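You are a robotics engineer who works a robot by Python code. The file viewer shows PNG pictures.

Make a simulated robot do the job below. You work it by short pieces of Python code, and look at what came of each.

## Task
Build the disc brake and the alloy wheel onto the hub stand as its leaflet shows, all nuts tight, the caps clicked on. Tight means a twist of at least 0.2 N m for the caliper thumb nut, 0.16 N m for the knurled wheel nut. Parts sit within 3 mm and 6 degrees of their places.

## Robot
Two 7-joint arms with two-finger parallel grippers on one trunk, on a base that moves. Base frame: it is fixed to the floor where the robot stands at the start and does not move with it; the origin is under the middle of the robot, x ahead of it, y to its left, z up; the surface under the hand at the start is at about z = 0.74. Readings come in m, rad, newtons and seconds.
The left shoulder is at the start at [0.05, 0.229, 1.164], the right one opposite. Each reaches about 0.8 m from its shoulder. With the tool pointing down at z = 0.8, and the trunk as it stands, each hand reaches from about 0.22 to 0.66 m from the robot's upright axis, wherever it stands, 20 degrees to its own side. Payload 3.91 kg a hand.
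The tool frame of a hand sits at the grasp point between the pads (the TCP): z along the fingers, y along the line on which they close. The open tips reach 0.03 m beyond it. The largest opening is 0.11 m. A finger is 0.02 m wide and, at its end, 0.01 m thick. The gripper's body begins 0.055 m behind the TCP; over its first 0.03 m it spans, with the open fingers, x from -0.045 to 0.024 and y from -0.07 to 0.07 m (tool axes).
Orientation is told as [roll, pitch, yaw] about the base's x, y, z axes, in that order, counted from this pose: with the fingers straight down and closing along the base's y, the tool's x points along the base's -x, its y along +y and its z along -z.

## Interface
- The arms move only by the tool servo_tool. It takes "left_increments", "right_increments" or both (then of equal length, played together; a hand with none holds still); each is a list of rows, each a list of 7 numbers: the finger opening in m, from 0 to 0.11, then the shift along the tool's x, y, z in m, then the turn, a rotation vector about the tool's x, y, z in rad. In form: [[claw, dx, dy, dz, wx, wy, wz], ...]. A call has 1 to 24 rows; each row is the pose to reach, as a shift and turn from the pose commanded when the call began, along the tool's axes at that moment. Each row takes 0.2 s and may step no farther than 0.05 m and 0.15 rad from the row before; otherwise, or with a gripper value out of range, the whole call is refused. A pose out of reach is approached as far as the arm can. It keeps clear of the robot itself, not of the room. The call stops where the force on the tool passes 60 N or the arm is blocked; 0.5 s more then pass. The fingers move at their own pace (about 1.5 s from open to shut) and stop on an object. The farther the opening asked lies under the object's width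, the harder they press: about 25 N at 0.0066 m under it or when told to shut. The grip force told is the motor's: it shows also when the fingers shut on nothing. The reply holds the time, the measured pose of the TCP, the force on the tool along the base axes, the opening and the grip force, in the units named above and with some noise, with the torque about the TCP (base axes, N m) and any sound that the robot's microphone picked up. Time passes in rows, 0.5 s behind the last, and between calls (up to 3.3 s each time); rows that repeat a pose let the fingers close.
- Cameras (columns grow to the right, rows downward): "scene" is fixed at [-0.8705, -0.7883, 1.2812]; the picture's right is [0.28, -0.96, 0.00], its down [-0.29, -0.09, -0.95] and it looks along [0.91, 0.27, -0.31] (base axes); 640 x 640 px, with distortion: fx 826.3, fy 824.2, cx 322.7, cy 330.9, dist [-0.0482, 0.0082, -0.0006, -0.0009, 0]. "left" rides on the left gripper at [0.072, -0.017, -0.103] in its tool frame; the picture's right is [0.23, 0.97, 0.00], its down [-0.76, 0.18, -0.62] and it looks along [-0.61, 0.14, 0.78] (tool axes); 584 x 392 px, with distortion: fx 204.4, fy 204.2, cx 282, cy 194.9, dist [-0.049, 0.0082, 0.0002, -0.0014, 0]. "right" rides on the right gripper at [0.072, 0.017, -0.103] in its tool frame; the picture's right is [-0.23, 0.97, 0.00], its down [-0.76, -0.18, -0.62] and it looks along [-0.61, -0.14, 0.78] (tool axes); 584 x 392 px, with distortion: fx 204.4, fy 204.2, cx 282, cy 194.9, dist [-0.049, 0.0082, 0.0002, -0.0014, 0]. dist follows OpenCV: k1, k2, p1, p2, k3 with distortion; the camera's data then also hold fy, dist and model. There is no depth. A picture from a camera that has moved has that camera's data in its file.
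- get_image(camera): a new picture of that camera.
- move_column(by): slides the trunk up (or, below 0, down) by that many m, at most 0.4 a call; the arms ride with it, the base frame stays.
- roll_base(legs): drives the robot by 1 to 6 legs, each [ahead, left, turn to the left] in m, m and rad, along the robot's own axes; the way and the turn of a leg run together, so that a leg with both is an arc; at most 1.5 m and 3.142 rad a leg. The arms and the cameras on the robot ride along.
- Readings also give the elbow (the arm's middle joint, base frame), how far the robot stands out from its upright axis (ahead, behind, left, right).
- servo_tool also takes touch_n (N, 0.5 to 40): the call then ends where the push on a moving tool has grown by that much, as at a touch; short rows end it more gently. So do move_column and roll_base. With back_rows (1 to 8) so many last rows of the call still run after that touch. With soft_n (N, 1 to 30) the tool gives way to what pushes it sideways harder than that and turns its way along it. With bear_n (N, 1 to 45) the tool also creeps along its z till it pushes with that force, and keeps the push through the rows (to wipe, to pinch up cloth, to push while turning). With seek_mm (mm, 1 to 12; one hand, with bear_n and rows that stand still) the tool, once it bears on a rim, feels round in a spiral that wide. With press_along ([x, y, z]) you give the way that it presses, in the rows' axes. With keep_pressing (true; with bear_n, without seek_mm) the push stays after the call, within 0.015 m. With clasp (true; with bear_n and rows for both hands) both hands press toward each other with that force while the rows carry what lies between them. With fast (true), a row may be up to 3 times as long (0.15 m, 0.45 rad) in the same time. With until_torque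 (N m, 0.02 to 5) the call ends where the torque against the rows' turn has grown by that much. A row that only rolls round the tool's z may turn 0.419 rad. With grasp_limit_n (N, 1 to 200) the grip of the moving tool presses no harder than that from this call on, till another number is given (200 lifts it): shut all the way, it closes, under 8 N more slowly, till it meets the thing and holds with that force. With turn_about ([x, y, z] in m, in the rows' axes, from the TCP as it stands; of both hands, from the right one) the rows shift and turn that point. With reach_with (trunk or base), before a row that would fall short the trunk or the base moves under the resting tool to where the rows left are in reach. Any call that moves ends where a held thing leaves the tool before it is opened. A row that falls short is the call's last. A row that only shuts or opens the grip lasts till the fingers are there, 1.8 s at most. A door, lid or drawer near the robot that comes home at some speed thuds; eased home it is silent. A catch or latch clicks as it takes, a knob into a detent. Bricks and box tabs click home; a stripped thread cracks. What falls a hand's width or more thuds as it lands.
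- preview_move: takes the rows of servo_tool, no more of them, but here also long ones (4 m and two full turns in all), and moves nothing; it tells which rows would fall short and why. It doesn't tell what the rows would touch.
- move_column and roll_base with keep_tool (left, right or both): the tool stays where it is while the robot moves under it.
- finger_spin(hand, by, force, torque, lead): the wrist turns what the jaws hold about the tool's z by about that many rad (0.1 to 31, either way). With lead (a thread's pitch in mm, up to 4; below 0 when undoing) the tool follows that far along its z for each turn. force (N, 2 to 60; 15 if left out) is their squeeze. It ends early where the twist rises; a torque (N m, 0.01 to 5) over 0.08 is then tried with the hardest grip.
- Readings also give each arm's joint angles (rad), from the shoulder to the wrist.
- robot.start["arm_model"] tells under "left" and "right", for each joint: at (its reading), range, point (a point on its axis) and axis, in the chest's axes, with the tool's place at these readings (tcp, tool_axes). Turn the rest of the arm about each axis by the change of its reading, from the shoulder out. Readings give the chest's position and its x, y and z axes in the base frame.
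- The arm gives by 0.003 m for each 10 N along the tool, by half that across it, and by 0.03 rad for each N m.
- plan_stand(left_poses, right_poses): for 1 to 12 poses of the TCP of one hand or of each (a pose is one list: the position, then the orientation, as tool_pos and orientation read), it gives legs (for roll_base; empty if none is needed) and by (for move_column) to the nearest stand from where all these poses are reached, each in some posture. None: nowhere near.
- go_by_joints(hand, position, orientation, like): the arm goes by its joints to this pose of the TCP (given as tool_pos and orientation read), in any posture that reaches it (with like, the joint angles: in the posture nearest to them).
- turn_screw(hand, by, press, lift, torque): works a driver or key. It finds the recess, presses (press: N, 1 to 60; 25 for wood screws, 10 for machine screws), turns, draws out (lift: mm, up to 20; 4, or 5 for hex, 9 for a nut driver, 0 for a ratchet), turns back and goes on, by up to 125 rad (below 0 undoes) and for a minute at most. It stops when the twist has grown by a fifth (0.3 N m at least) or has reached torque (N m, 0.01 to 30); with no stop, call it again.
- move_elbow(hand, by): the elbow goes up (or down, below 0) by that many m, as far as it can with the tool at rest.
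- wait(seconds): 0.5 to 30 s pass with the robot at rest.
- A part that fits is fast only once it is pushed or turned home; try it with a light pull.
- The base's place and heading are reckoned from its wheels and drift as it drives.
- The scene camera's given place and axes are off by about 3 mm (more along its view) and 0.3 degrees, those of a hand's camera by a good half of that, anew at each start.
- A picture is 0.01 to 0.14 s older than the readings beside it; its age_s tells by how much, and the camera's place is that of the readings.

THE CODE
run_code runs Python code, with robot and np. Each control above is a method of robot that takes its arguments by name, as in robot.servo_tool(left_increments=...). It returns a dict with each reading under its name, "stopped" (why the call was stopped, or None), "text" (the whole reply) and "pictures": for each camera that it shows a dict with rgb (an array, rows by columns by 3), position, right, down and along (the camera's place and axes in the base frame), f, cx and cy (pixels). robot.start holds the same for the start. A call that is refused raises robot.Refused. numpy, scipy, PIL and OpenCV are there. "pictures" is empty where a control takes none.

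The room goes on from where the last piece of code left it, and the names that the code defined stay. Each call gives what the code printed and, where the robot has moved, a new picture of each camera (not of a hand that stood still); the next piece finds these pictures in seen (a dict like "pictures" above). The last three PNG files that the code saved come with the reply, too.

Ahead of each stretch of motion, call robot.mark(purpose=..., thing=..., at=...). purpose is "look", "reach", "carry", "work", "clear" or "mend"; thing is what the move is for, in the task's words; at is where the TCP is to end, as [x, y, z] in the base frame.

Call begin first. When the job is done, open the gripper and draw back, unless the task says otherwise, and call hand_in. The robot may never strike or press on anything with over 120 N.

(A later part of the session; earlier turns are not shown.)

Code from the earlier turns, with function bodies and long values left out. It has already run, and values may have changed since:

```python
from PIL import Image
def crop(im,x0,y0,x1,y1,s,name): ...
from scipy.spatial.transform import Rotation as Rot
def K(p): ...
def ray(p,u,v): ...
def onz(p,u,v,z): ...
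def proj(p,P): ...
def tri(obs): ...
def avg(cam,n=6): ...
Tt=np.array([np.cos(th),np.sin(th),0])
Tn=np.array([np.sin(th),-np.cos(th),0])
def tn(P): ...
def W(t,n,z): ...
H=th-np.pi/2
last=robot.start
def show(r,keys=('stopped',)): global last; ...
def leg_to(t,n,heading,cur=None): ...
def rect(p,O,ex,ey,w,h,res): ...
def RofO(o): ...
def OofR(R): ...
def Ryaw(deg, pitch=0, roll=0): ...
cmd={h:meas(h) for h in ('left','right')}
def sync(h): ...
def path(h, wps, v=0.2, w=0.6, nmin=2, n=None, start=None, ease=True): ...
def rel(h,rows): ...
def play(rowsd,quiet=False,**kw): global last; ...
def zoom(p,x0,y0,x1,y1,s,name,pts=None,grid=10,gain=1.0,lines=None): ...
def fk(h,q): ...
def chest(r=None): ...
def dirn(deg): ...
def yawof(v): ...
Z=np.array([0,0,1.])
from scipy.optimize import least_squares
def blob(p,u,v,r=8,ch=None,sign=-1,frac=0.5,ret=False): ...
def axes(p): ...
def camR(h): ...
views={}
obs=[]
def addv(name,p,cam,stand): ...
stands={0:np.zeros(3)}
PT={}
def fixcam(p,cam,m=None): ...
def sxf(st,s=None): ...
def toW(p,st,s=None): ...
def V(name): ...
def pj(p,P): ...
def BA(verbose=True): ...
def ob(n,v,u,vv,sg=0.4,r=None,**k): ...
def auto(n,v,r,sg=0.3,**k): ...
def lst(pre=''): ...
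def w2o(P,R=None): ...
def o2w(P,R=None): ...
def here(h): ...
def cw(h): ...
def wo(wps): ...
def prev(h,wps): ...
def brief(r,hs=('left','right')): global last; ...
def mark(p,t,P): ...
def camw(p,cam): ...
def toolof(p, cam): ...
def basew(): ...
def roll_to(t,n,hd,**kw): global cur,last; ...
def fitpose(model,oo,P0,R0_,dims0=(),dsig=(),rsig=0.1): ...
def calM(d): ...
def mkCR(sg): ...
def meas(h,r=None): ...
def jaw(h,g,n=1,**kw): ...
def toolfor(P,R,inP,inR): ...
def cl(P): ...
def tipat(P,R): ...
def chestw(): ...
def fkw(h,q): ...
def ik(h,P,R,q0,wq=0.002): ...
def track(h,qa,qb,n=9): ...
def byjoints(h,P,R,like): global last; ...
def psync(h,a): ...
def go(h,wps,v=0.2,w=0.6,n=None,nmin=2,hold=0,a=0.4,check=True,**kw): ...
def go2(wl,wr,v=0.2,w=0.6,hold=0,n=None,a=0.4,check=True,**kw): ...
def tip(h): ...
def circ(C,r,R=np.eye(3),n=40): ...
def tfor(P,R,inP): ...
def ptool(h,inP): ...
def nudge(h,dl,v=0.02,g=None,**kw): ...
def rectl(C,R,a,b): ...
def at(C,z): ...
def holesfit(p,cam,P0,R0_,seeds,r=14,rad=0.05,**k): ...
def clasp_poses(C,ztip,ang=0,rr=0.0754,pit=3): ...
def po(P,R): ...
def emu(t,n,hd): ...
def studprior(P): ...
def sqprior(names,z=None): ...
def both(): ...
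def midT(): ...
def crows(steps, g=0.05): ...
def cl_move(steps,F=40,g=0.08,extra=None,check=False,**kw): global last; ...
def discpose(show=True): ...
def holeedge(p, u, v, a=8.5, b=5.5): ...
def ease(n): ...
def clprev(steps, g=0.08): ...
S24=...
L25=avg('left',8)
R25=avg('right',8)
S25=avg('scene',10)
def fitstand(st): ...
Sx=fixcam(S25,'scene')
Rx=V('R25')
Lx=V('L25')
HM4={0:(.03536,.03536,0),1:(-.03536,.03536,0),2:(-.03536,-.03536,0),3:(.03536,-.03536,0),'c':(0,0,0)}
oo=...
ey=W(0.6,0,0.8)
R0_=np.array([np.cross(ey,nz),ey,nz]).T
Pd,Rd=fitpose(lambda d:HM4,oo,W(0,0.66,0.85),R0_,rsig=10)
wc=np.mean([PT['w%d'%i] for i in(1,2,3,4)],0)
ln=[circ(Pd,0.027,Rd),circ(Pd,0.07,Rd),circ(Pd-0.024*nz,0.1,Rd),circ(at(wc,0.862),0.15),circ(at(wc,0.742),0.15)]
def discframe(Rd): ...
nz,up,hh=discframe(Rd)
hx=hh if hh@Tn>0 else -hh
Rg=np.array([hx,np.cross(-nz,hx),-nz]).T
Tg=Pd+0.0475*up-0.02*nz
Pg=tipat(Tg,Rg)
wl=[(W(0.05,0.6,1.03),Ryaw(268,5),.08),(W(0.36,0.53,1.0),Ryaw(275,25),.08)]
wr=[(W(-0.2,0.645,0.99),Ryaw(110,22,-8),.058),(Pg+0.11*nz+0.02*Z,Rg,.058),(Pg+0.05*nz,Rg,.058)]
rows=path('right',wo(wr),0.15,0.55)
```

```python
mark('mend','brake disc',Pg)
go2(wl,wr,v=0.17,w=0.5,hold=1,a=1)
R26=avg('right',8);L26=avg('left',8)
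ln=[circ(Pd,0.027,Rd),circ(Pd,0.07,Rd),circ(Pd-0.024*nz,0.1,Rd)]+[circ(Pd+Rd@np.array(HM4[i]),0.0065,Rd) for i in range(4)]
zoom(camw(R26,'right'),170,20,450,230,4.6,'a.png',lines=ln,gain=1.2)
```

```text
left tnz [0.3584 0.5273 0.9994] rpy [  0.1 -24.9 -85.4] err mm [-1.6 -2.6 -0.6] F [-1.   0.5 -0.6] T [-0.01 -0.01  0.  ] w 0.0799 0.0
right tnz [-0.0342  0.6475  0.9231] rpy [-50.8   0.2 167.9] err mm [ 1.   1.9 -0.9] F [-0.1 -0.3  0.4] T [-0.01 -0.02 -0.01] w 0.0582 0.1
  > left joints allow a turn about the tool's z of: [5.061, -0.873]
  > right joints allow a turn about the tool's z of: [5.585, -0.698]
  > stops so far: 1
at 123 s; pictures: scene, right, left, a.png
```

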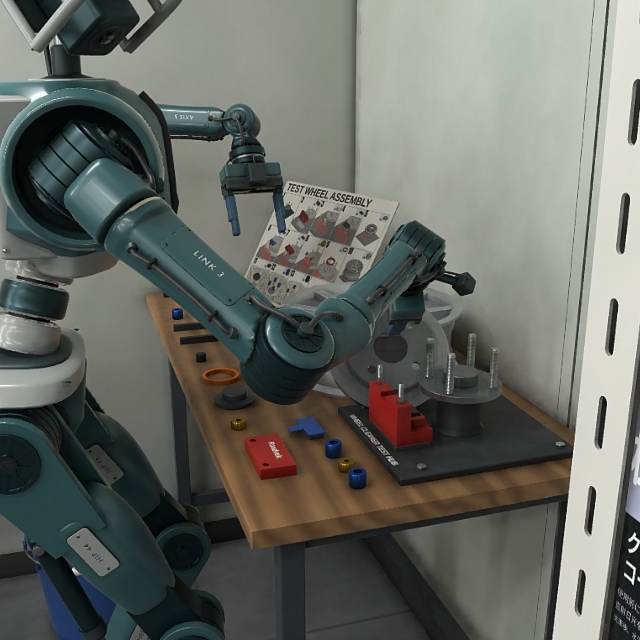

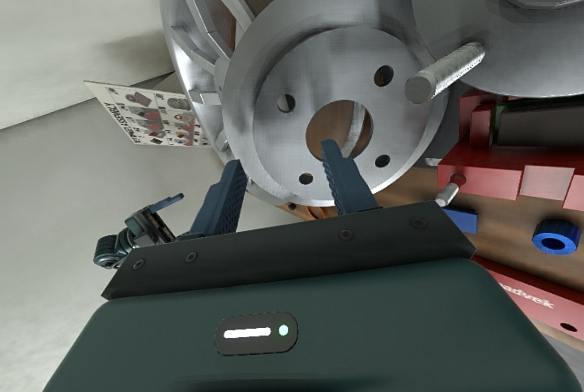

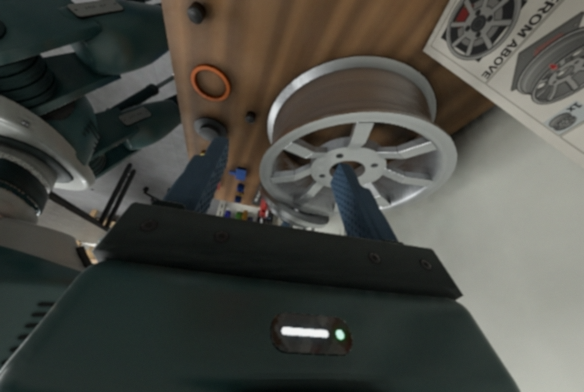

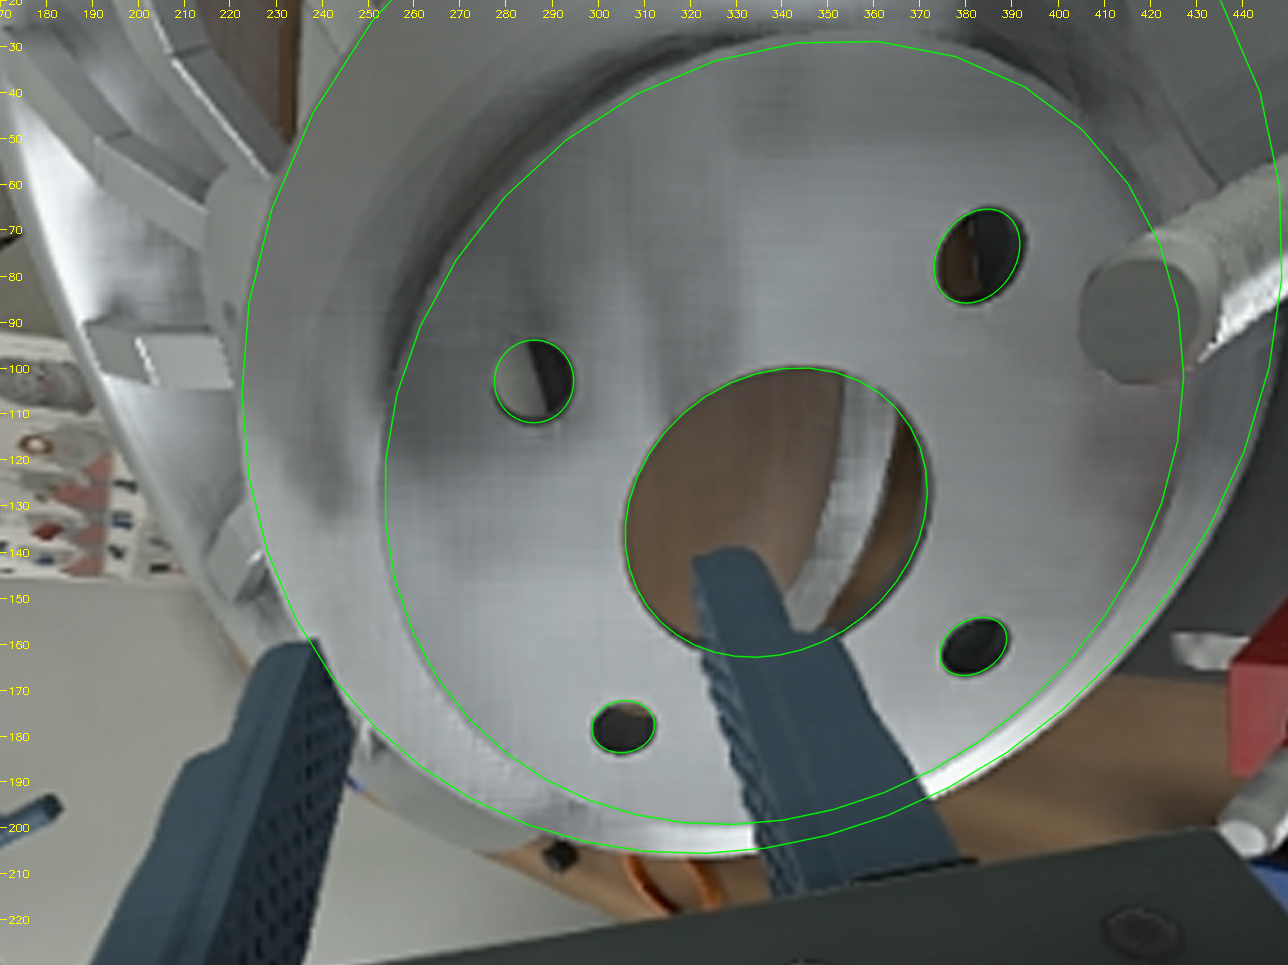

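```python
go('right',[(Pg+0.025*nz,Rg,.058),(Pg,Rg,.058)],v=0.04,a=0.5,hold=1)
print('depth',(Pd-tip('right'))@nz,(tip('right')-Pd)@up,(tip('right')-Pd)@hx)
jaw('right',0.0,n=3,grasp_limit_n=4.5)
F0=np.array(last['right_mean force']);print(F0@nz,F0@up)
R27=avg('right',4)
nudge('right',[0.007*nz],v=0.012,hold=3)
F=np.array(last['right_mean force']);print(F@nz,F@up,'depth',(Pd-tip('right'))@nz)
def dpose(h,P0,R0_,keys=range(4),p=None,r=None):
    p=p or avg(h,6);px=camw(p,h);oo=[]
    for i in keys:
        c=P0+R0_@np.array(HM4[i]);e=pj(px,circ(c,0.0065,R0_));a,b=(e.max(0)-e.min(0))/2
        oo.append((i,px,*holeedge(p,*(e.max(0)+e.min(0))/2,a,b)))
    P,R=fitpose(lambda d:HM4,oo,P0,R0_,rsig=10);return P,R,p
for p in(R27,None):
    P,R,_=dpose('right',Pd,Rd,p=p);print(tn(P),np.degrees(np.arccos(R[2,2])))
```

```text
right tnz [0.0035 0.6547 0.8917] rpy [-50.8   0.2 167.9] err mm [ 0.8  0.9 -0.6] F [ 0.4 -0.2  0.2] T [0.02 0.01 0.02] w 0.0582 0.0
  > right joints allow a turn about the tool's z of: [5.585, -0.698]
  > stops so far: 1
depth 0.021141258208680413 0.04767285108043181 0.0007646131506682711
right tnz [0.0036 0.6543 0.8918] rpy [-50.8   0.2 167.7] err mm [ 0.9  0.6 -0.6] F [-0.7 -0.1 -0.5] T [-0.05  0.02  0.03] w 0.0451 5.5
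  > left_mean force: [0.15, -0.08, -0.15]
  > right_mean force: [0.12, -0.25, -0.17]
  > right joints allow a turn about the tool's z of: [5.585, -0.698]
  > stops so far: 1
-0.12181528414839575 -0.11999001768671431
right tnz [-0.0007  0.6538  0.8944] rpy [-50.7   0.1 167.7] err mm [ 1.9  1.2 -2.4] F [-2.2  0.1 -0.7] T [ 0.01 -0.07  0.02] w 0.0446 4.5
  > left_mean force: [0.04, 0.36, 0.06]
  > right_mean force: [-0.81, 0.05, -1.04]
  > right joints allow a turn about the tool's z of: [5.585, -0.698]
  > stops so far: 1
-0.09073015227740855 -1.2692411386189302 depth 0.01610221073888745
res [ 0.4  0.4 -0.3 -0.2 -0.1  0.3 -0.1 -0.5] dims []
[-0.0208  0.6497  0.8501] 50.679606701208776
res [ 0.4  0.4 -0.3 -0.2 -0.1  0.4 -0.  -0.5] dims []
[-0.022   0.6486  0.8502] 49.485417397231124
at 129 s; pictures: scene, right
```

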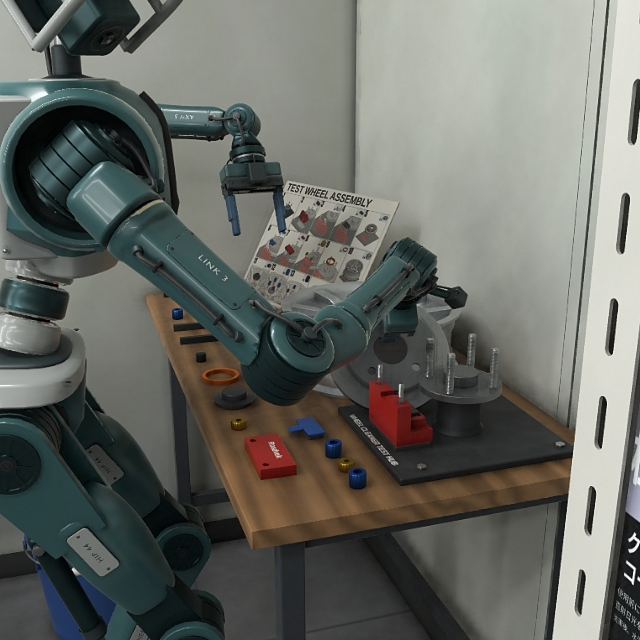

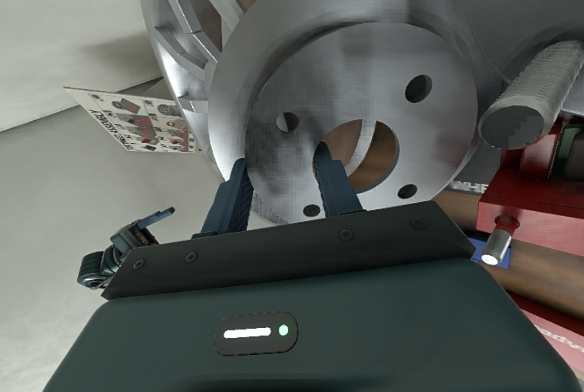

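```python
Pd,Rd,_=dpose('right',Pd,Rd);nz,up,hh=discframe(Rd);hx=hh if hh@Tn>0 else -hh
print(tn(Pd),tn(nz),'foot',tn(Pd-0.034*nz-0.1*up))
S28=avg('scene',6)
a=zoom(S25,320,340,440,420,6,None,gain=1.4);b=zoom(S28,320,340,440,420,6,None,gain=1.4);Image.fromarray(np.vstack([a,b])).save('b.png')
Rg=np.array([hx,np.cross(-nz,hx),-nz]).T
Tg=Pd+0.0475*up-0.0205*nz;Pg=tipat(Tg,Rg)
psync('right',0.7)
rows=[(cmd['right'][0],cmd['right'][1],0.052)]*2+path('right',wo([(Pg,Rg,0.052)]),n=3);play({'right':rows+rows[-1:]})
print('depth',(Pd-tip('right'))@nz,(tip('right')-Pd)@up,(tip('right')-Pd)@hx)
jaw('right',0.0,grasp_limit_n=200)
Pd,Rd,R28=dpose('right',Pd,Rd)
def inhand(h,P,R):
    Pt,Rt=here(h);ip,ir=Rt.T@(P-Pt),Rt.T@R;print('in hand',(ip*1000).round(1),'normal',(ir[:,2]*57.3).round(2),'tilt',np.degrees(np.arccos(R[2,2])).round(1),'centre',tn(P));return ip,ir
ip,ir=inhand('right',Pd,Rd)
```

```text
res [ 0.4  0.5 -0.3 -0.2 -0.1  0.4 -0.  -0.6] dims []
[-0.022   0.6486  0.8502] [-0.7435 -0.1578  0.6498] foot [-0.0603  0.6405  0.7521]
right tnz [0.0011 0.6551 0.8934] rpy [-49.5   0.  167.8] err mm [-0.4  1.5  1.3] F [-0.   0.7 -0.6] T [-0.01  0.    0.01] w 0.052 0.1
  > right joints allow a turn about the tool's z of: [5.585, -0.698]
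  > stops so far: 1
depth 0.01958114887836691 0.04850053448740648 0.0016496812866004752
right tnz [0.     0.6531 0.8936] rpy [-49.4   0.3 168. ] err mm [-1.5 -0.5  1.5] F [-2.8 -2.3  0.3] T [-0.04  0.07  0.05] w 0.0447 25.0
  > left_mean force: [0.16, 0.15, -0.22]
  > right_mean force: [-1.5, -0.4, -0.05]
  > right joints allow a turn about the tool's z of: [5.585, -0.698]
  > stops so far: 1
res [-0.  -0.   0.1 -0.  -0.1  0.   0.  -0. ] dims []
in hand [-0.8 48.3  9.5] normal [ -0.58   0.27 -57.3 ] tilt 49.7 centre [-0.0235  0.6474  0.8508]
at 131 s; pictures: scene, b.png
```

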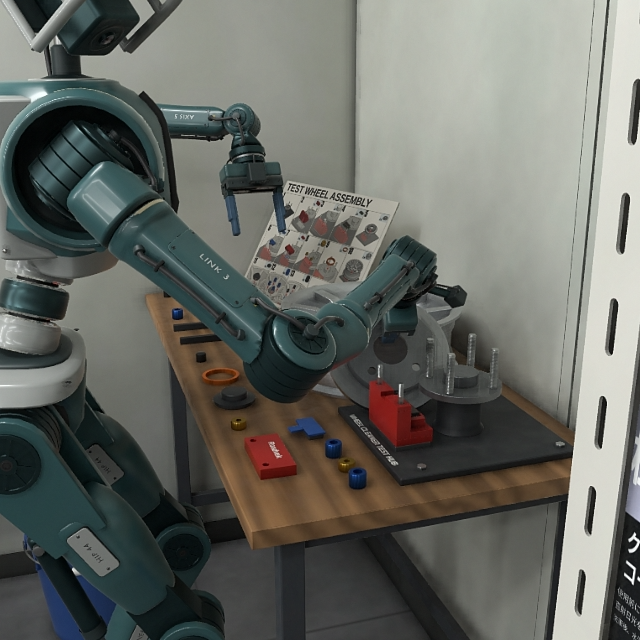

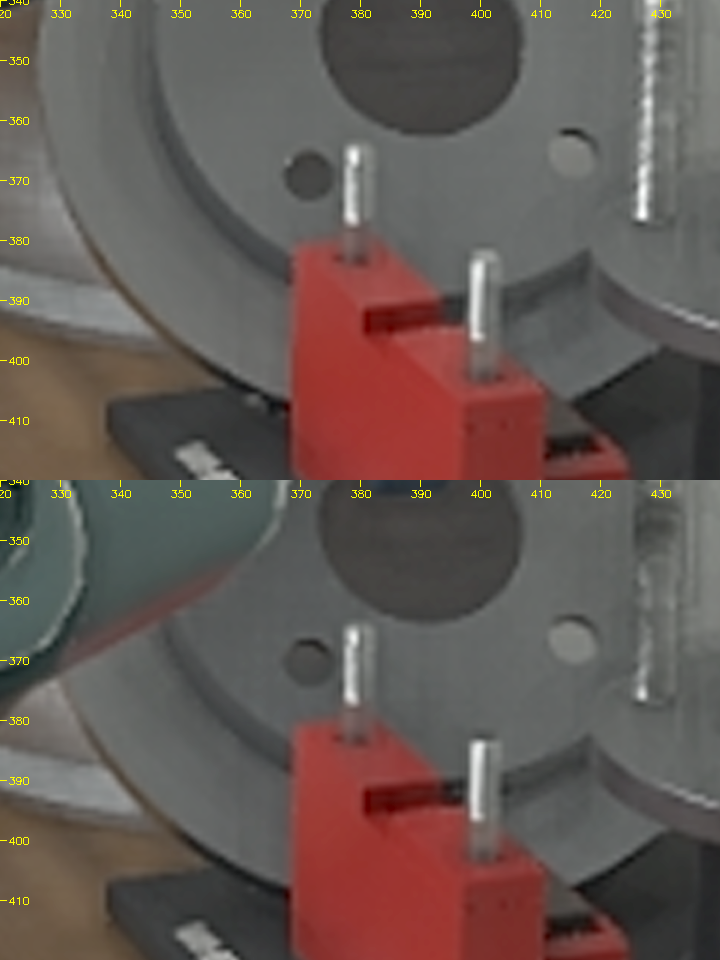

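```python
def rot_about(P,R,C,axis,deg):
    A=Rot.from_rotvec(axis*np.radians(deg)).as_matrix();return C+A@(P-C),A@R
def track_disc():
    global ip,ir,Pd,Rd
    Pt,Rt=here('right');Pd,Rd,p=dpose('right',Pt+Rt@ip,Rt@ir);ip,ir=inhand('right',Pd,Rd)
    if 'right_mean force' in last: print('F',tn(np.array(last['right_mean force'])).round(1))
nudge('right',[0.036*Z+0.002*Tt],v=0.025,hold=3)
track_disc()
```

```text
right tnz [0.0046 0.6562 0.9289] rpy [-49.7  -0.2 168.1] err mm [1.1 2.6 0.8] F [ -0.1  -0.6 -21.9] T [-0.04  0.18  0.  ] w 0.0447 24.3
  > left_mean force: [0.01, -0.07, 0.0]
  > right_mean force: [-0.21, -0.22, -21.26]
  > right joints allow a turn about the tool's z of: [5.585, -0.698]
  > stops so far: 1
res [ 0.4  0.4 -0.4 -0.2 -0.   0.4 -0.1 -0.5] dims []
in hand [-0.4 48.1  9.4] normal [ -0.12  -0.06 -57.3 ] tilt 49.6 centre [-0.0187  0.6507  0.8862]
F [ -0.3   0.1 -21.3]
at 134 s; pictures: scene, right
```

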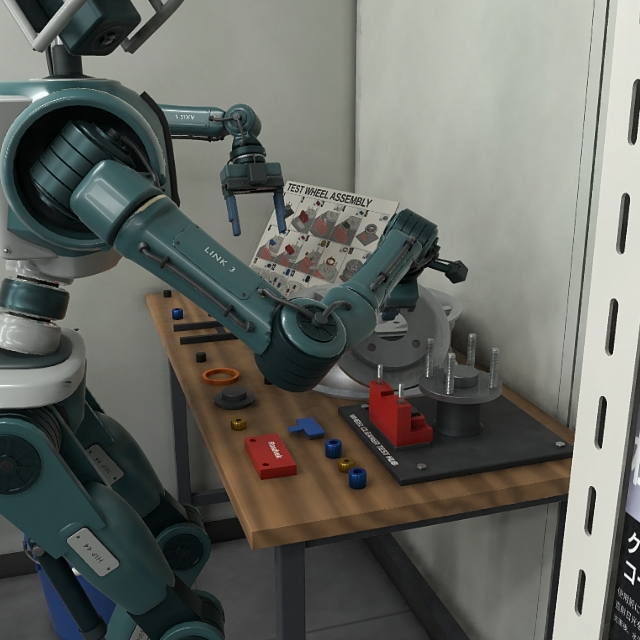

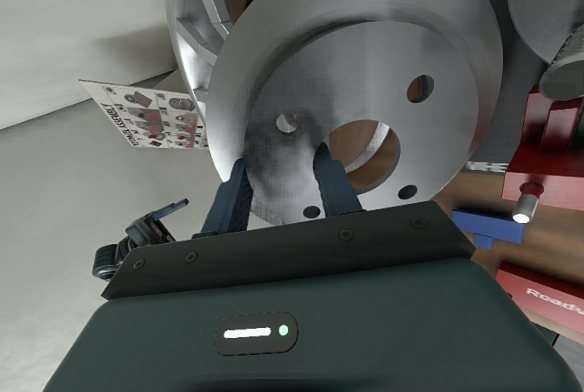

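```python
nz,up,hh=discframe(Rd);yu=yawof(up);print('up yaw',yu,'holes',[round(yawof(Rot.from_rotvec(np.cross(nz,Z)/np.linalg.norm(np.cross(nz,Z))*np.arccos(nz[2])).apply(Rd@np.array(HM4[i]))),1) for i in range(4)])
hub=at(PT['hub'],0);ztop=0.8838
SP=np.concatenate([circ(at(PT[k],z),0.0058,n=24) for k in('s1','s2','s3','s4') for z in np.arange(ztop,0.83,-0.003)])
def boxd(r,w,r0,r1,w0,w1):
    dr=np.maximum(r0-r,r-r1);dw=np.maximum(w0-w,w-w1);return np.hypot(np.maximum(dr,0),np.maximum(dw,0))+np.minimum(np.maximum(dr,dw),0)
def clear(C,n_):
    q=SP-C;w=q@n_;r=np.linalg.norm(q-w[:,None]*n_,axis=1)
    return boxd(r,w,0.0,.07,-.006,0.05).min(),min(boxd(r,w,.0615,.07,-.034,0).min(),boxd(r,w,.0615,.1,-.034,-.024).min())
ua=dirn(yu)
def nrm(th_): return -ua*np.sin(np.radians(th_))+Z*np.cos(np.radians(th_))
plan={}
for th_ in(50,45,40,35,30,25,20,15,10,5,0):
    best=[]
    for a in np.arange(-0.05,0.012,0.001):
        lo,hi=0.86,1.0
        for i in range(16):
            m=(lo+hi)/2
            if clear(hub+a*ua+m*Z,nrm(th_))[0]>0.0005:hi=m
            else:lo=m
        best.append((a,hi,clear(hub+a*ua+hi*Z,nrm(th_))[1]))
    best=np.array(best);ok=best[best[:,2]>=min(0.0055,best[:,2].max()-1e-6)];b=ok[np.argmin(np.abs(ok[:,0]))];plan[th_]=b;print(th_,b,'range',ok[0,0],ok[-1,0],'max',best[:,2].max())
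```

```text
up yaw 78.14626947437041 holes [np.float64(35.2), np.float64(125.2), np.float64(-144.8), np.float64(-54.8)]
50 [-0.045   0.8971  0.0061] range -0.05 -0.045 max 0.010905200019230269
45 [-0.039   0.9017  0.0056] range -0.05 -0.03899999999999999 max 0.013102233858947522
40 [-0.034   0.9037  0.0057] range -0.05 -0.03399999999999999 max 0.013375980975238788
35 [-0.029   0.9048  0.0058] range -0.05 -0.028999999999999984 max 0.012379702406347658
30 [-0.024   0.905   0.0059] range -0.05 -0.02399999999999998 max 0.00879298923745674
25 [-0.019   0.9043  0.0054] range -0.018999999999999975 -0.018999999999999975 max 0.0053779999293707414
20 [-0.013   0.9033  0.0036] range -0.01299999999999997 -0.01299999999999997 max 0.0035918767548693
15 [-0.008   0.9012  0.0036] range -0.007999999999999965 -0.007999999999999965 max 0.003626873947622703
10 [-0.005   0.8979  0.0042] range -0.004999999999999963 -0.004999999999999963 max 0.0042475473006724634
5 [-0.002   0.8943  0.0048] range -0.00199999999999996 -0.00199999999999996 max 0.004771965177924463
0 [0.     0.8903 0.0057] range 4.163336342344337e-17 4.163336342344337e-17 max 0.005697893561363361
at 134 s; pictures: none, as the robot has not moved
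```

```python
OP=np.concatenate([circ(at(hub,z),0.0615,n=90) for z in(0.8245,0.815)]+[circ(at(hub,0.8415),0.026)]+[circ(at(PT[k],z),0.004,n=8) for k in('p1','p2') for z in(0.851,0.84,0.83)]+[np.array([W(t,n,z) for t in np.arange(-0.185,-0.078,0.005) for n,z in((0.612,0.82),(0.59,0.82),(0.64,0.796))])]+[circ(at(wc,0.862),0.165,n=200)])
def clear2(C,n_):
    q=OP-C;w=q@n_;r=np.linalg.norm(q-w[:,None]*n_,axis=1)
    return min(boxd(r,w,0.0,.07,-.006,0).min(),boxd(r,w,.0615,.07,-.034,0).min(),boxd(r,w,.0615,.1,-.034,-.024).min())
cand={50:(-0.047,0.925),45:(-0.042,0.914),40:(-0.036,0.909),35:(-0.031,0.908),30:(-0.026,0.9075),25:(-0.0195,0.906),20:(-0.013,0.9045),15:(-0.008,0.9018),10:(-0.005,0.898),5:(-0.002,0.894),0:(0,0.889)}
for th_,(a,z) in cand.items(): C=hub+a*ua+z*Z;print(th_,np.round(clear(C,nrm(th_)),4),round(clear2(C,nrm(th_)),4))
for z in(1.0,0.98,0.96,0.94):C=hub-0.047*ua+z*Z;print(z,np.round(clear(C,nrm(50)),4),round(clear2(C,nrm(50)),4))
Rd50=Rd.copy();n50=nz.copy()
def discR(th_):
    n_=nrm(th_);ax_=np.cross(n50,n_);s=np.linalg.norm(ax_);return Rot.from_rotvec(ax_/max(s,1e-9)*np.arctan2(s,n50@n_)).as_matrix()@Rd50
def dtool(C,th_,g=0.0): P,R=toolfor(C,discR(th_),ip,ir);return (P,R,g)
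C1=at(Pd,1.0);C2=at(hub-0.047*ua,1.0)
prev('right',[dtool(C1,50),dtool(C2,50)]+[dtool(hub+a*ua+z*Z,t_) for t_,(a,z) in cand.items()])
```

```text
50 [0.02   0.0079] 0.0195
45 [0.0114 0.0082] 0.0153
40 [0.0058 0.0076] 0.0143
35 [0.0043 0.0076] 0.0149
30 [0.0037 0.0076] 0.0156
25 [0.0022 0.006 ] 0.0167
20 [0.0016 0.0038] 0.0181
15 [0.0011 0.0037] 0.0186
10 [0.0006 0.0043] 0.0182
5 [0.0002 0.0048] 0.018
0 [-0.0008  0.0057] 0.0173
1.0 [0.0721 0.0402] 0.0776
0.98 [0.0561 0.0273] 0.0605
0.96 [0.0425 0.0145] 0.044
0.94 [0.0296 0.0079] 0.029
every row is in reach
at 134 s; pictures: scene
```

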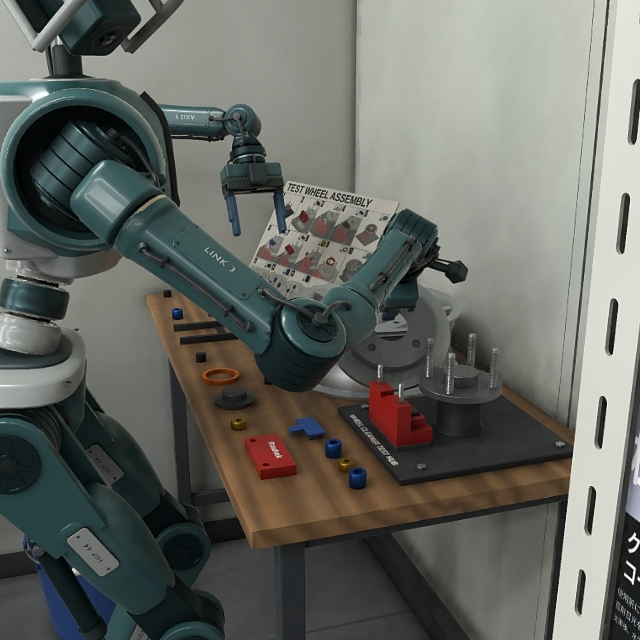

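```python
mark('mend','brake disc',dtool(hub+0.89*Z,0)[0])
go('right',[dtool(C1,50)],v=0.045,a=0.5,hold=2)
track_disc();print('low edge',tn(Pd-0.034*Rd[:,2]-0.1*discframe(Rd)[1]))
```

```text
right tnz [0.0047 0.6557 1.0445] rpy [-49.6  -0.1 168.1] err mm [ 0.5 -0.4  1.6] F [  0.3  -0.1 -21. ] T [-0.02  0.18 -0.04] w 0.0447 25.4
  > left_mean force: [-0.25, 0.0, -0.03]
  > right_mean force: [-0.05, 0.06, -21.77]
  > right joints allow a turn about the tool's z of: [5.061, -0.873]
  > stops so far: 1
res [ 0.1  0.1  0.  -0.1 -0.1  0.2  0.  -0.2] dims []
in hand [-0.8 48.4  9.8] normal [ -0.02   0.42 -57.3 ] tilt 50.0 centre [-0.0185  0.6499  1.0013]
F [ -0.   -0.1 -21.8]
low edge [-0.0558  0.6421  0.9028]
at 138 s; pictures: scene, right
```

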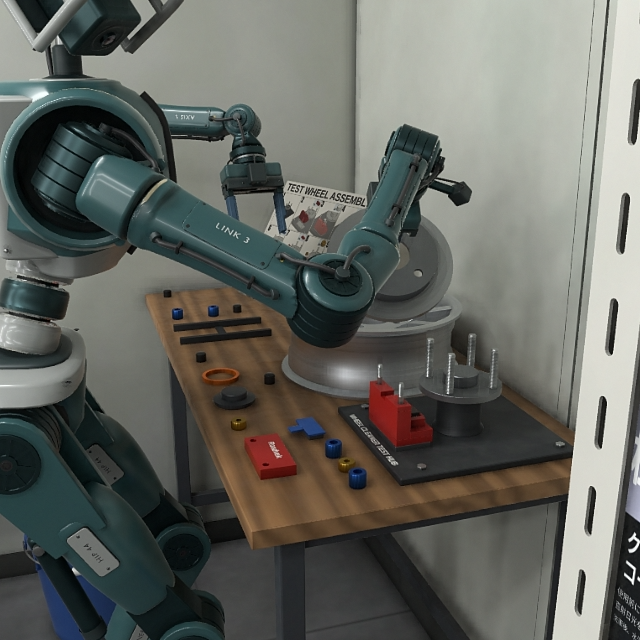

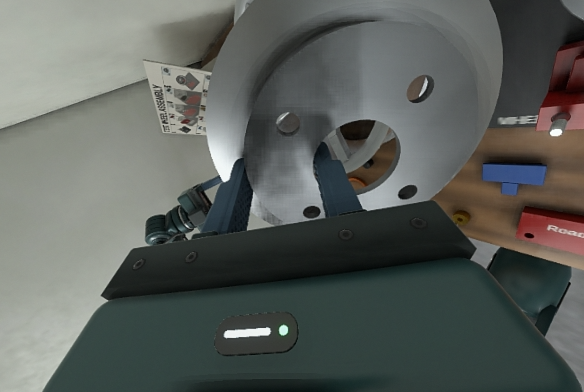

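```python
go('right',[dtool(C2,50),dtool(hub-0.047*ua+0.965*Z,50)],v=0.045,a=0.5,hold=2)
track_disc();print('want',tn(hub-0.047*ua),np.round(clear(Pd,Rd[:,2]),4))
S29=avg('scene',6);R29=avg('right',6)
ln=[circ(Pd,0.027,Rd),circ(Pd,0.07,Rd),circ(Pd-0.024*Rd[:,2],0.1,Rd)]
zoom(fixcam(S29,'scene'),390,220,560,400,6,'a.png',lines=ln,gain=1.3)
zoom(camw(R29,'right'),284,0,584,230,4,'b.png',pts=[PT[k] for k in('p1','p2','s1','s2','s3','s4','hub','bolt2','bolt3','bolt4')],gain=1.3)
```

```text
right tnz [-0.1568  0.7094  1.0079] rpy [-49.7  -0.2 168.1] err mm [-0.2 -1.5 -0.3] F [  0.4  -0.3 -20.7] T [-0.08  0.14 -0.01] w 0.0447 25.2
  > left_mean force: [-0.27, 0.2, -0.08]
  > right_mean force: [-0.17, 0.36, -21.75]
  > right joints allow a turn about the tool's z of: [5.585, -0.524]
  > stops so far: 1
res [ 0.  0. -0. -0.  0.  0. -0. -0.] dims []
in hand [-0.7 48.1  9.3] normal [ -0.72   0.18 -57.3 ] tilt 49.9 centre [-0.1801  0.7035  0.9652]
F [  0.1  -0.4 -21.8]
want [-0.1799  0.7052  0.    ] [0.046 0.018]
at 144 s; pictures: scene, right, a.png, b.png
```

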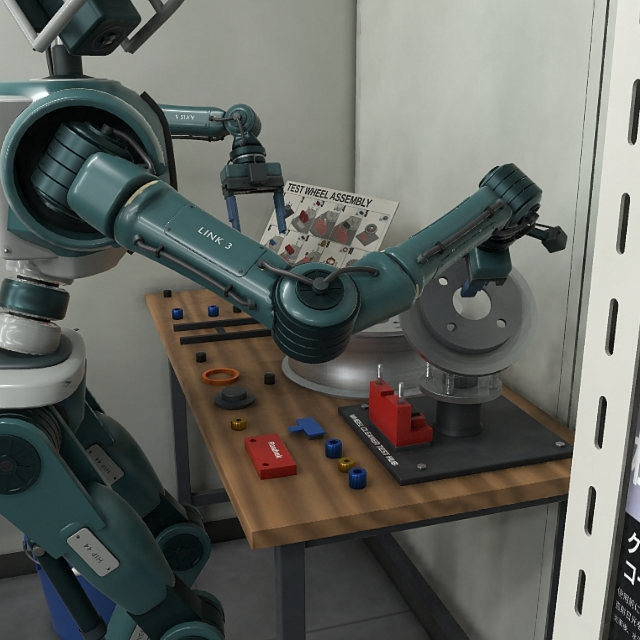

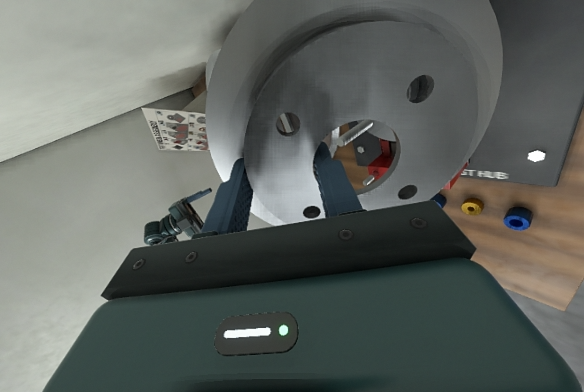

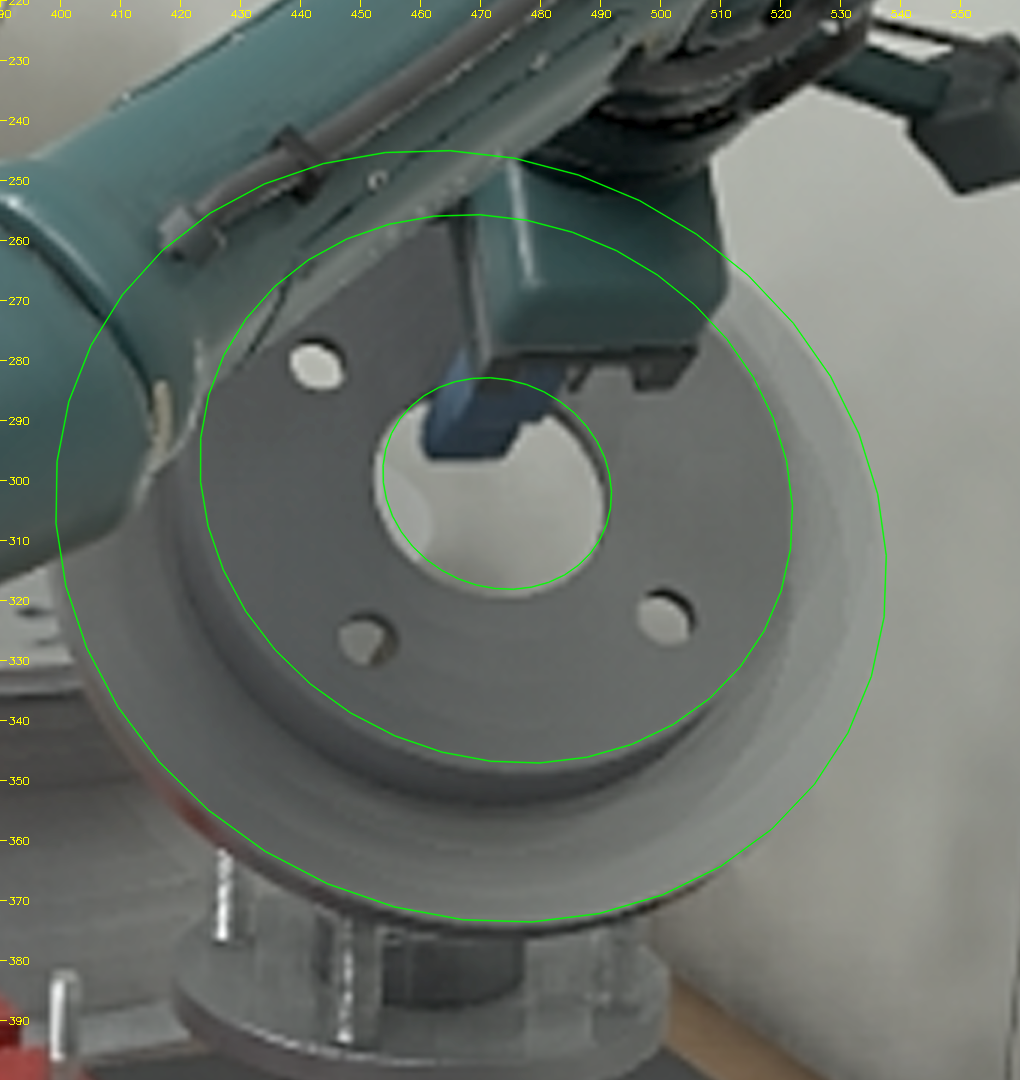

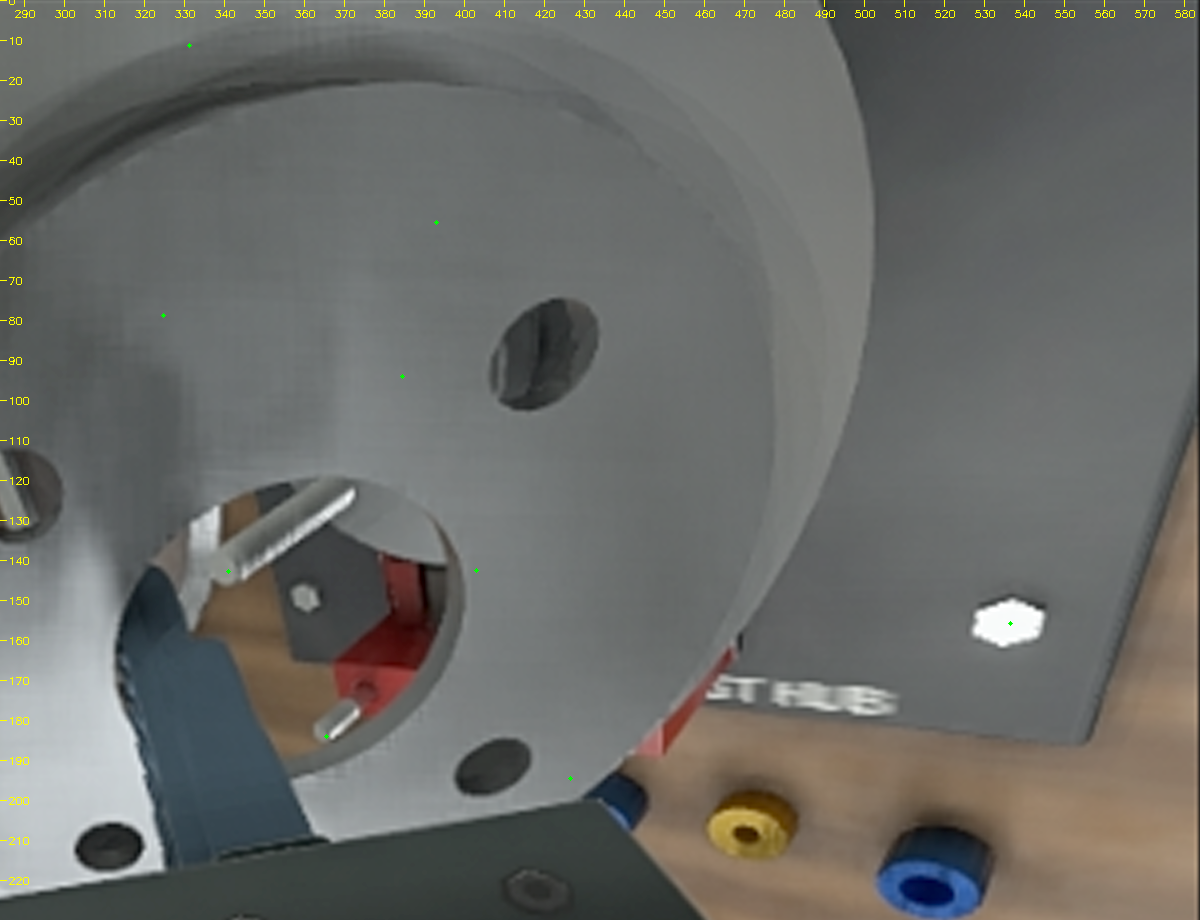

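```python
def dway(ths,dz=0.0): return [dtool(hub+cand[t_][0]*ua+(cand[t_][1]+dz)*Z,t_) for t_ in ths]
go('right',dway([50,45,40,35,30],0.001),v=0.03,w=0.14,a=0.5,hold=3)
track_disc();print('want',tn(hub-0.026*ua),np.round(clear(Pd,Rd[:,2]),4))
```

```text
right tnz [-0.1244  0.719   0.9417] rpy [-30.   -0.7 168. ] err mm [-1.1  0.7  1.2] F [ -0.2  -0.6 -20.4] T [-0.09  0.41  0.02] w 0.0459 25.4
  > left_mean force: [-0.11, -0.16, -0.11]
  > right_mean force: [-0.79, -0.44, -20.54]
  > right joints allow a turn about the tool's z of: [5.411, -0.524]
  > stops so far: 1
res [ 0.  0. -0. -0.  0.  0. -0. -0.] dims []
in hand [-0.8 48.4 13. ] normal [ -1.21   2.95 -57.21] tilt 32.9 centre [-0.1588  0.7104  0.9063]
F [ -0.9  -0.1 -20.5]
want [-0.1594  0.7095  0.    ] [0.0004 0.0038]
at 149 s; pictures: scene, right
```

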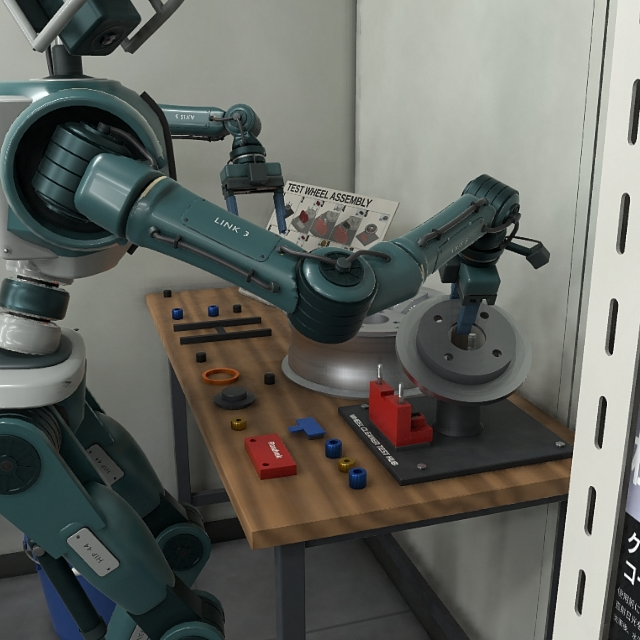

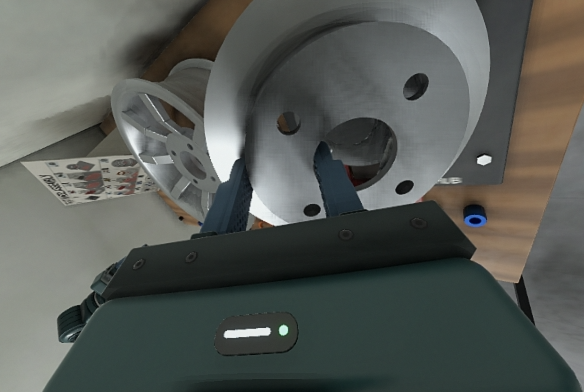

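```python
go('right',dway([30],-0.003)+dway([25],-0.003)+dway([20],-0.0028)+dway([15],-0.0025),v=0.02,w=0.12,a=0.5,hold=3)
track_disc();print('want',tn(hub-0.008*ua),np.round(clear(Pd,Rd[:,2]),4))
```

```text
right tnz [-0.0996  0.7246  0.9254] rpy [-11.5  -1.4 167.9] err mm [-1.2  0.7  3.4] F [ -4.   -1.7 -13.5] T [-0.09  0.07 -0.07] w 0.0448 25.0
  > left_mean force: [-0.15, 0.09, -0.14]
  > right_mean force: [-4.01, -0.91, -13.56]
  > right joints allow a turn about the tool's z of: [5.76, -0.698]
  > stops so far: 1
res [-0. -0.  0.  0.  0. -0.  0.  0.] dims []
in hand [-1.  48.2 18.7] normal [  1.22   0.55 -57.28] tilt 12.4 centre [-0.1418  0.7138  0.8975]
F [ -3.8  -1.5 -13.6]
want [-0.1418  0.7132  0.    ] [0.0003 0.0023]
at 153 s; pictures: scene, right
```

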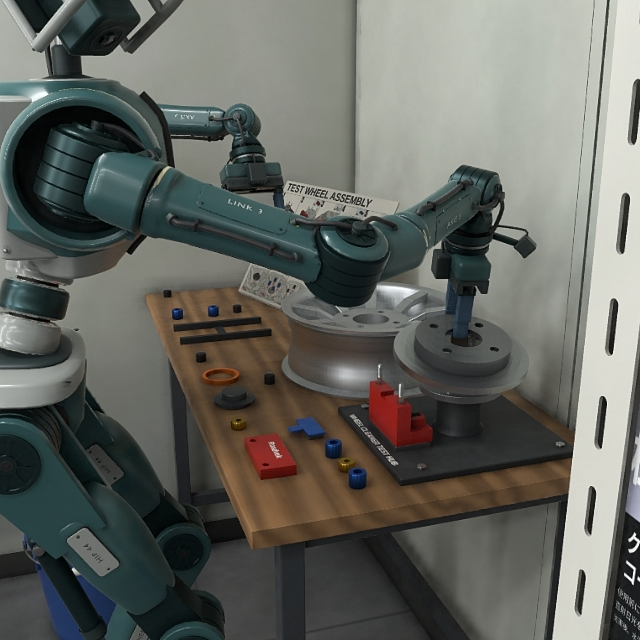

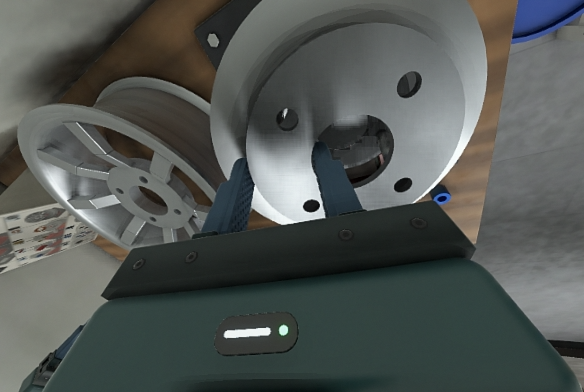

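```python
go('right',dway([10],-0.003)+dway([5],-0.003)+dway([0],-0.002),v=0.015,w=0.1,a=0.5,hold=3)
track_disc();print('want',tn(hub),np.round(clear(Pd,Rd[:,2]),4))
```

```text
right tnz [-0.0866  0.7253  0.91  ] rpy [  0.3   1.3 166.6] err mm [ 0.3 -1.1  4.8] F [ -2.5  -1.1 -10.3] T [-0.04  0.13 -0.1 ] w 0.0448 24.8
  > left_mean force: [-0.24, -0.08, -0.19]
  > right_mean force: [-2.84, -0.28, -10.62]
  > right joints allow a turn about the tool's z of: [5.76, -0.873]
  > stops so far: 1
res [-0. -0.  0. -0. -0.  0.  0. -0.] dims []
in hand [-1.1 48.1 19.4] normal [  1.14   0.2  -57.29] tilt 0.2 centre [-0.1333  0.7135  0.8909]
F [ -2.5  -1.4 -10.6]
want [-0.1339  0.7148  0.    ] [0.0009 0.0044]
at 156 s; pictures: scene, right
```

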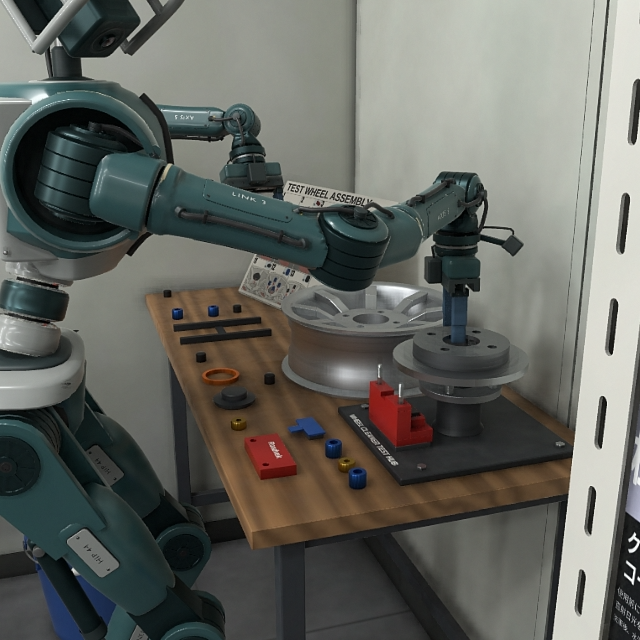

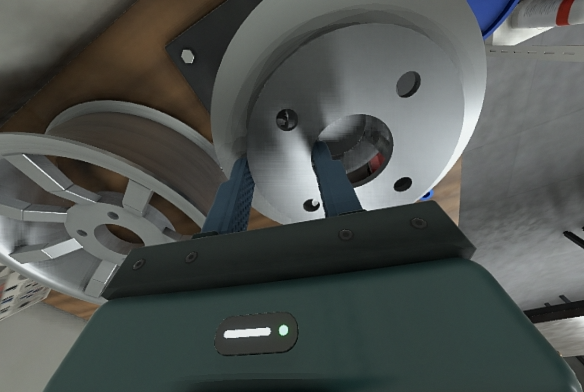

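```python
def holeaz(R): return np.mean([(yawof(R@np.array(HM4[i]))%90)-45 for i in range(4)])
print(holeaz(Rd))
nudge('right',[-0.003*Z],v=0.015,quiet=True)
jaw('right',0.056,n=3)
Pd,Rd,_=dpose('right',Pd,Rd);print(tn(Pd),holeaz(Rd),np.degrees(np.arccos(Rd[2,2])))
ang0=holeaz(Rd)/2
l,r_=clasp_poses(Pd,Pd[2]-0.0195,ang=ang0,rr=0.0675,pit=4.5)
Pt,Rt=here('right')
wr=[(Pt+0.035*Z,Rt,.056),(W(-0.16,0.715,0.955),Ryaw(125,2),.09),(r_[0]+0.04*Z,r_[1],.09)]
wl=[(W(0.25,0.58,0.98),Ryaw(270,16),.09),(W(0.06,0.68,0.97),Ryaw(266,8),.09),(l[0]+0.04*Z,l[1],.09)]
prev('left',wl+[(l[0],l[1],.09),(l[0]-0.062*Z,l[1],.09)]);prev('right',wr+[(r_[0],r_[1],.09),(r_[0]-0.062*Z,r_[1],.09)])
```

```text
-9.78745834560703
right tnz [-0.0859  0.7263  0.9102] rpy [  0.3   1.1 166.8] err mm [ 1.  -0.1  7.9] F [ 0.2 -0.7  0.4] T [ 0.01 -0.01  0.  ] w 0.0562 0.1
  > left_mean force: [-0.03, 0.09, 0.04]
  > right_mean force: [-0.32, 0.04, -1.48]
  > right joints allow a turn about the tool's z of: [5.76, -0.873]
  > stops so far: 1
res [-0. -0.  0.  0.  0. -0.  0.  0.] dims []
[-0.132   0.7143  0.8911] -9.611101077472137 0.2629536498846075
left hand would fall short: row 3, 4, 5 (row 3: the arm would meet the other arm; short by 0.048 m and 0.017 rad; no clear posture reaches the last pose from here; it does with the base 0.1 m ahead and 0.0 to the left; it does with the tool turned by [-0.454, -0.262, 0.035] rad about the base axes; with reach_with the robot looks for a place from which the rows are in reach)
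every row is in reach
at 159 s; pictures: scene, right
```

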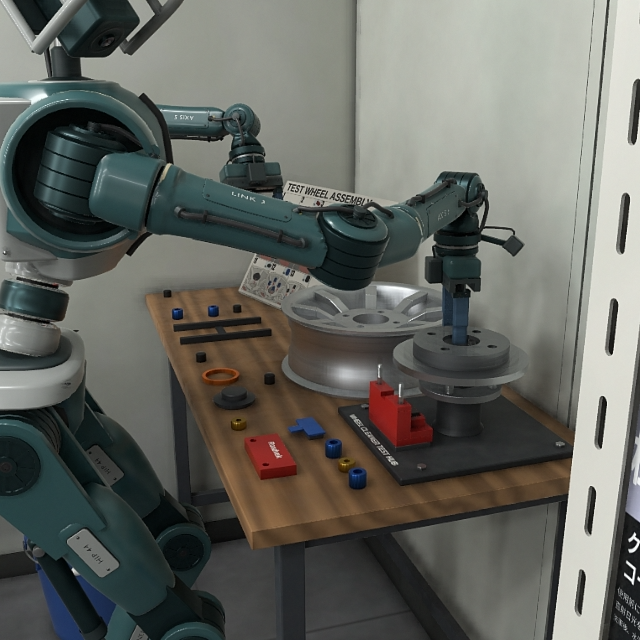

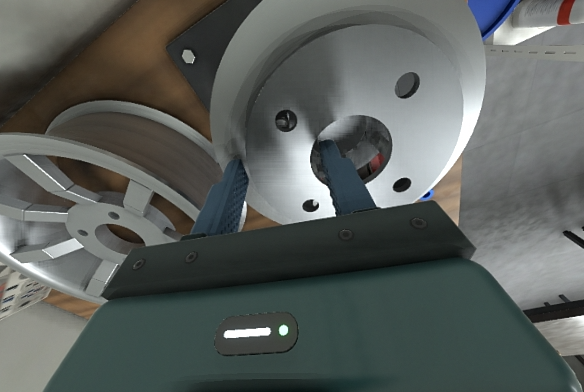

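```python
mark('reach','brake disc',r_[0])
go2(wl,wr,v=0.16,w=0.5,hold=1,a=1)
def dpose2(P0,R0_,show=True):
    oo=[];pp={}
    for h in('left','right'):
        p=avg(h,6);px=camw(p,h);pp[h]=px;Pt=here(h)[0]
        ks=sorted(range(4),key=lambda i:np.linalg.norm(P0+R0_@np.array(HM4[i])-Pt))[:2]
        for i in ks:
            c=P0+R0_@np.array(HM4[i]);e=pj(px,circ(c,0.0065,R0_));a,b=(e.max(0)-e.min(0))/2
            oo.append((i,px,*holeedge(p,*(e.max(0)+e.min(0))/2,a,b)))
    P,R=fitpose(lambda d:HM4,oo,P0,R0_,rsig=10);print('disc',tn(P),'normal',tn(R[:,2])*57.3,'az',round(holeaz(R),2))
    if show:
        ln=[circ(P,0.07,R)]+[circ(P+R@np.array(HM4[i]),0.0065,R) for i in range(4)]
        Image.fromarray(np.vstack([zoom(pp[h],200,150,370,240,7,None,lines=ln,gain=1.4,pts=[PT[k] for k in('s1','s2','s3','s4')]) for h in pp])).save('a.png')
    return P,R,pp,oo
P,R,pp,oo=dpose2(Pd,Rd)
for i,px,u,v in oo:print(i,tn(onz(px,u,v,0.8902)-(Pd+Rd@np.array(HM4[i])))*1000)
```

```text
left tnz [-0.0609  0.7226  0.9408] rpy [ -0.4  -4.6 -94.8] err mm [ 1.5  2.4 -0.3] F [ 0.4 -0.4 -0.7] T [0.01 0.01 0.  ] w 0.0897 0.0
right tnz [-0.2014  0.7082  0.9299] rpy [-0.2 -4.4 85.3] err mm [  0.2  -0.3 -11.1] F [-0.6  0.1  0.6] T [ 0.02  0.01 -0.01] w 0.0901 0.2
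  > left joints allow a turn about the tool's z of: [5.411, -0.524]
  > right joints allow a turn about the tool's z of: [4.014, -2.094]
  > stops so far: 1
res [ 0.   0.2  0.4 -0.2 -0.1  0.1  0.4 -0.3] dims []
disc [-0.1333  0.7143  0.891 ] normal [-0.7638 -0.1298 57.2948] az -9.21
1 [-2.3037 -0.5757 -0.733 ]
0 [-2.3883 -0.1504 -0.856 ]
3 [-0.962   0.2875 -1.1563]
2 [-1.1093  0.5084 -1.0334]
at 163 s; pictures: scene, right, left, a.png
```

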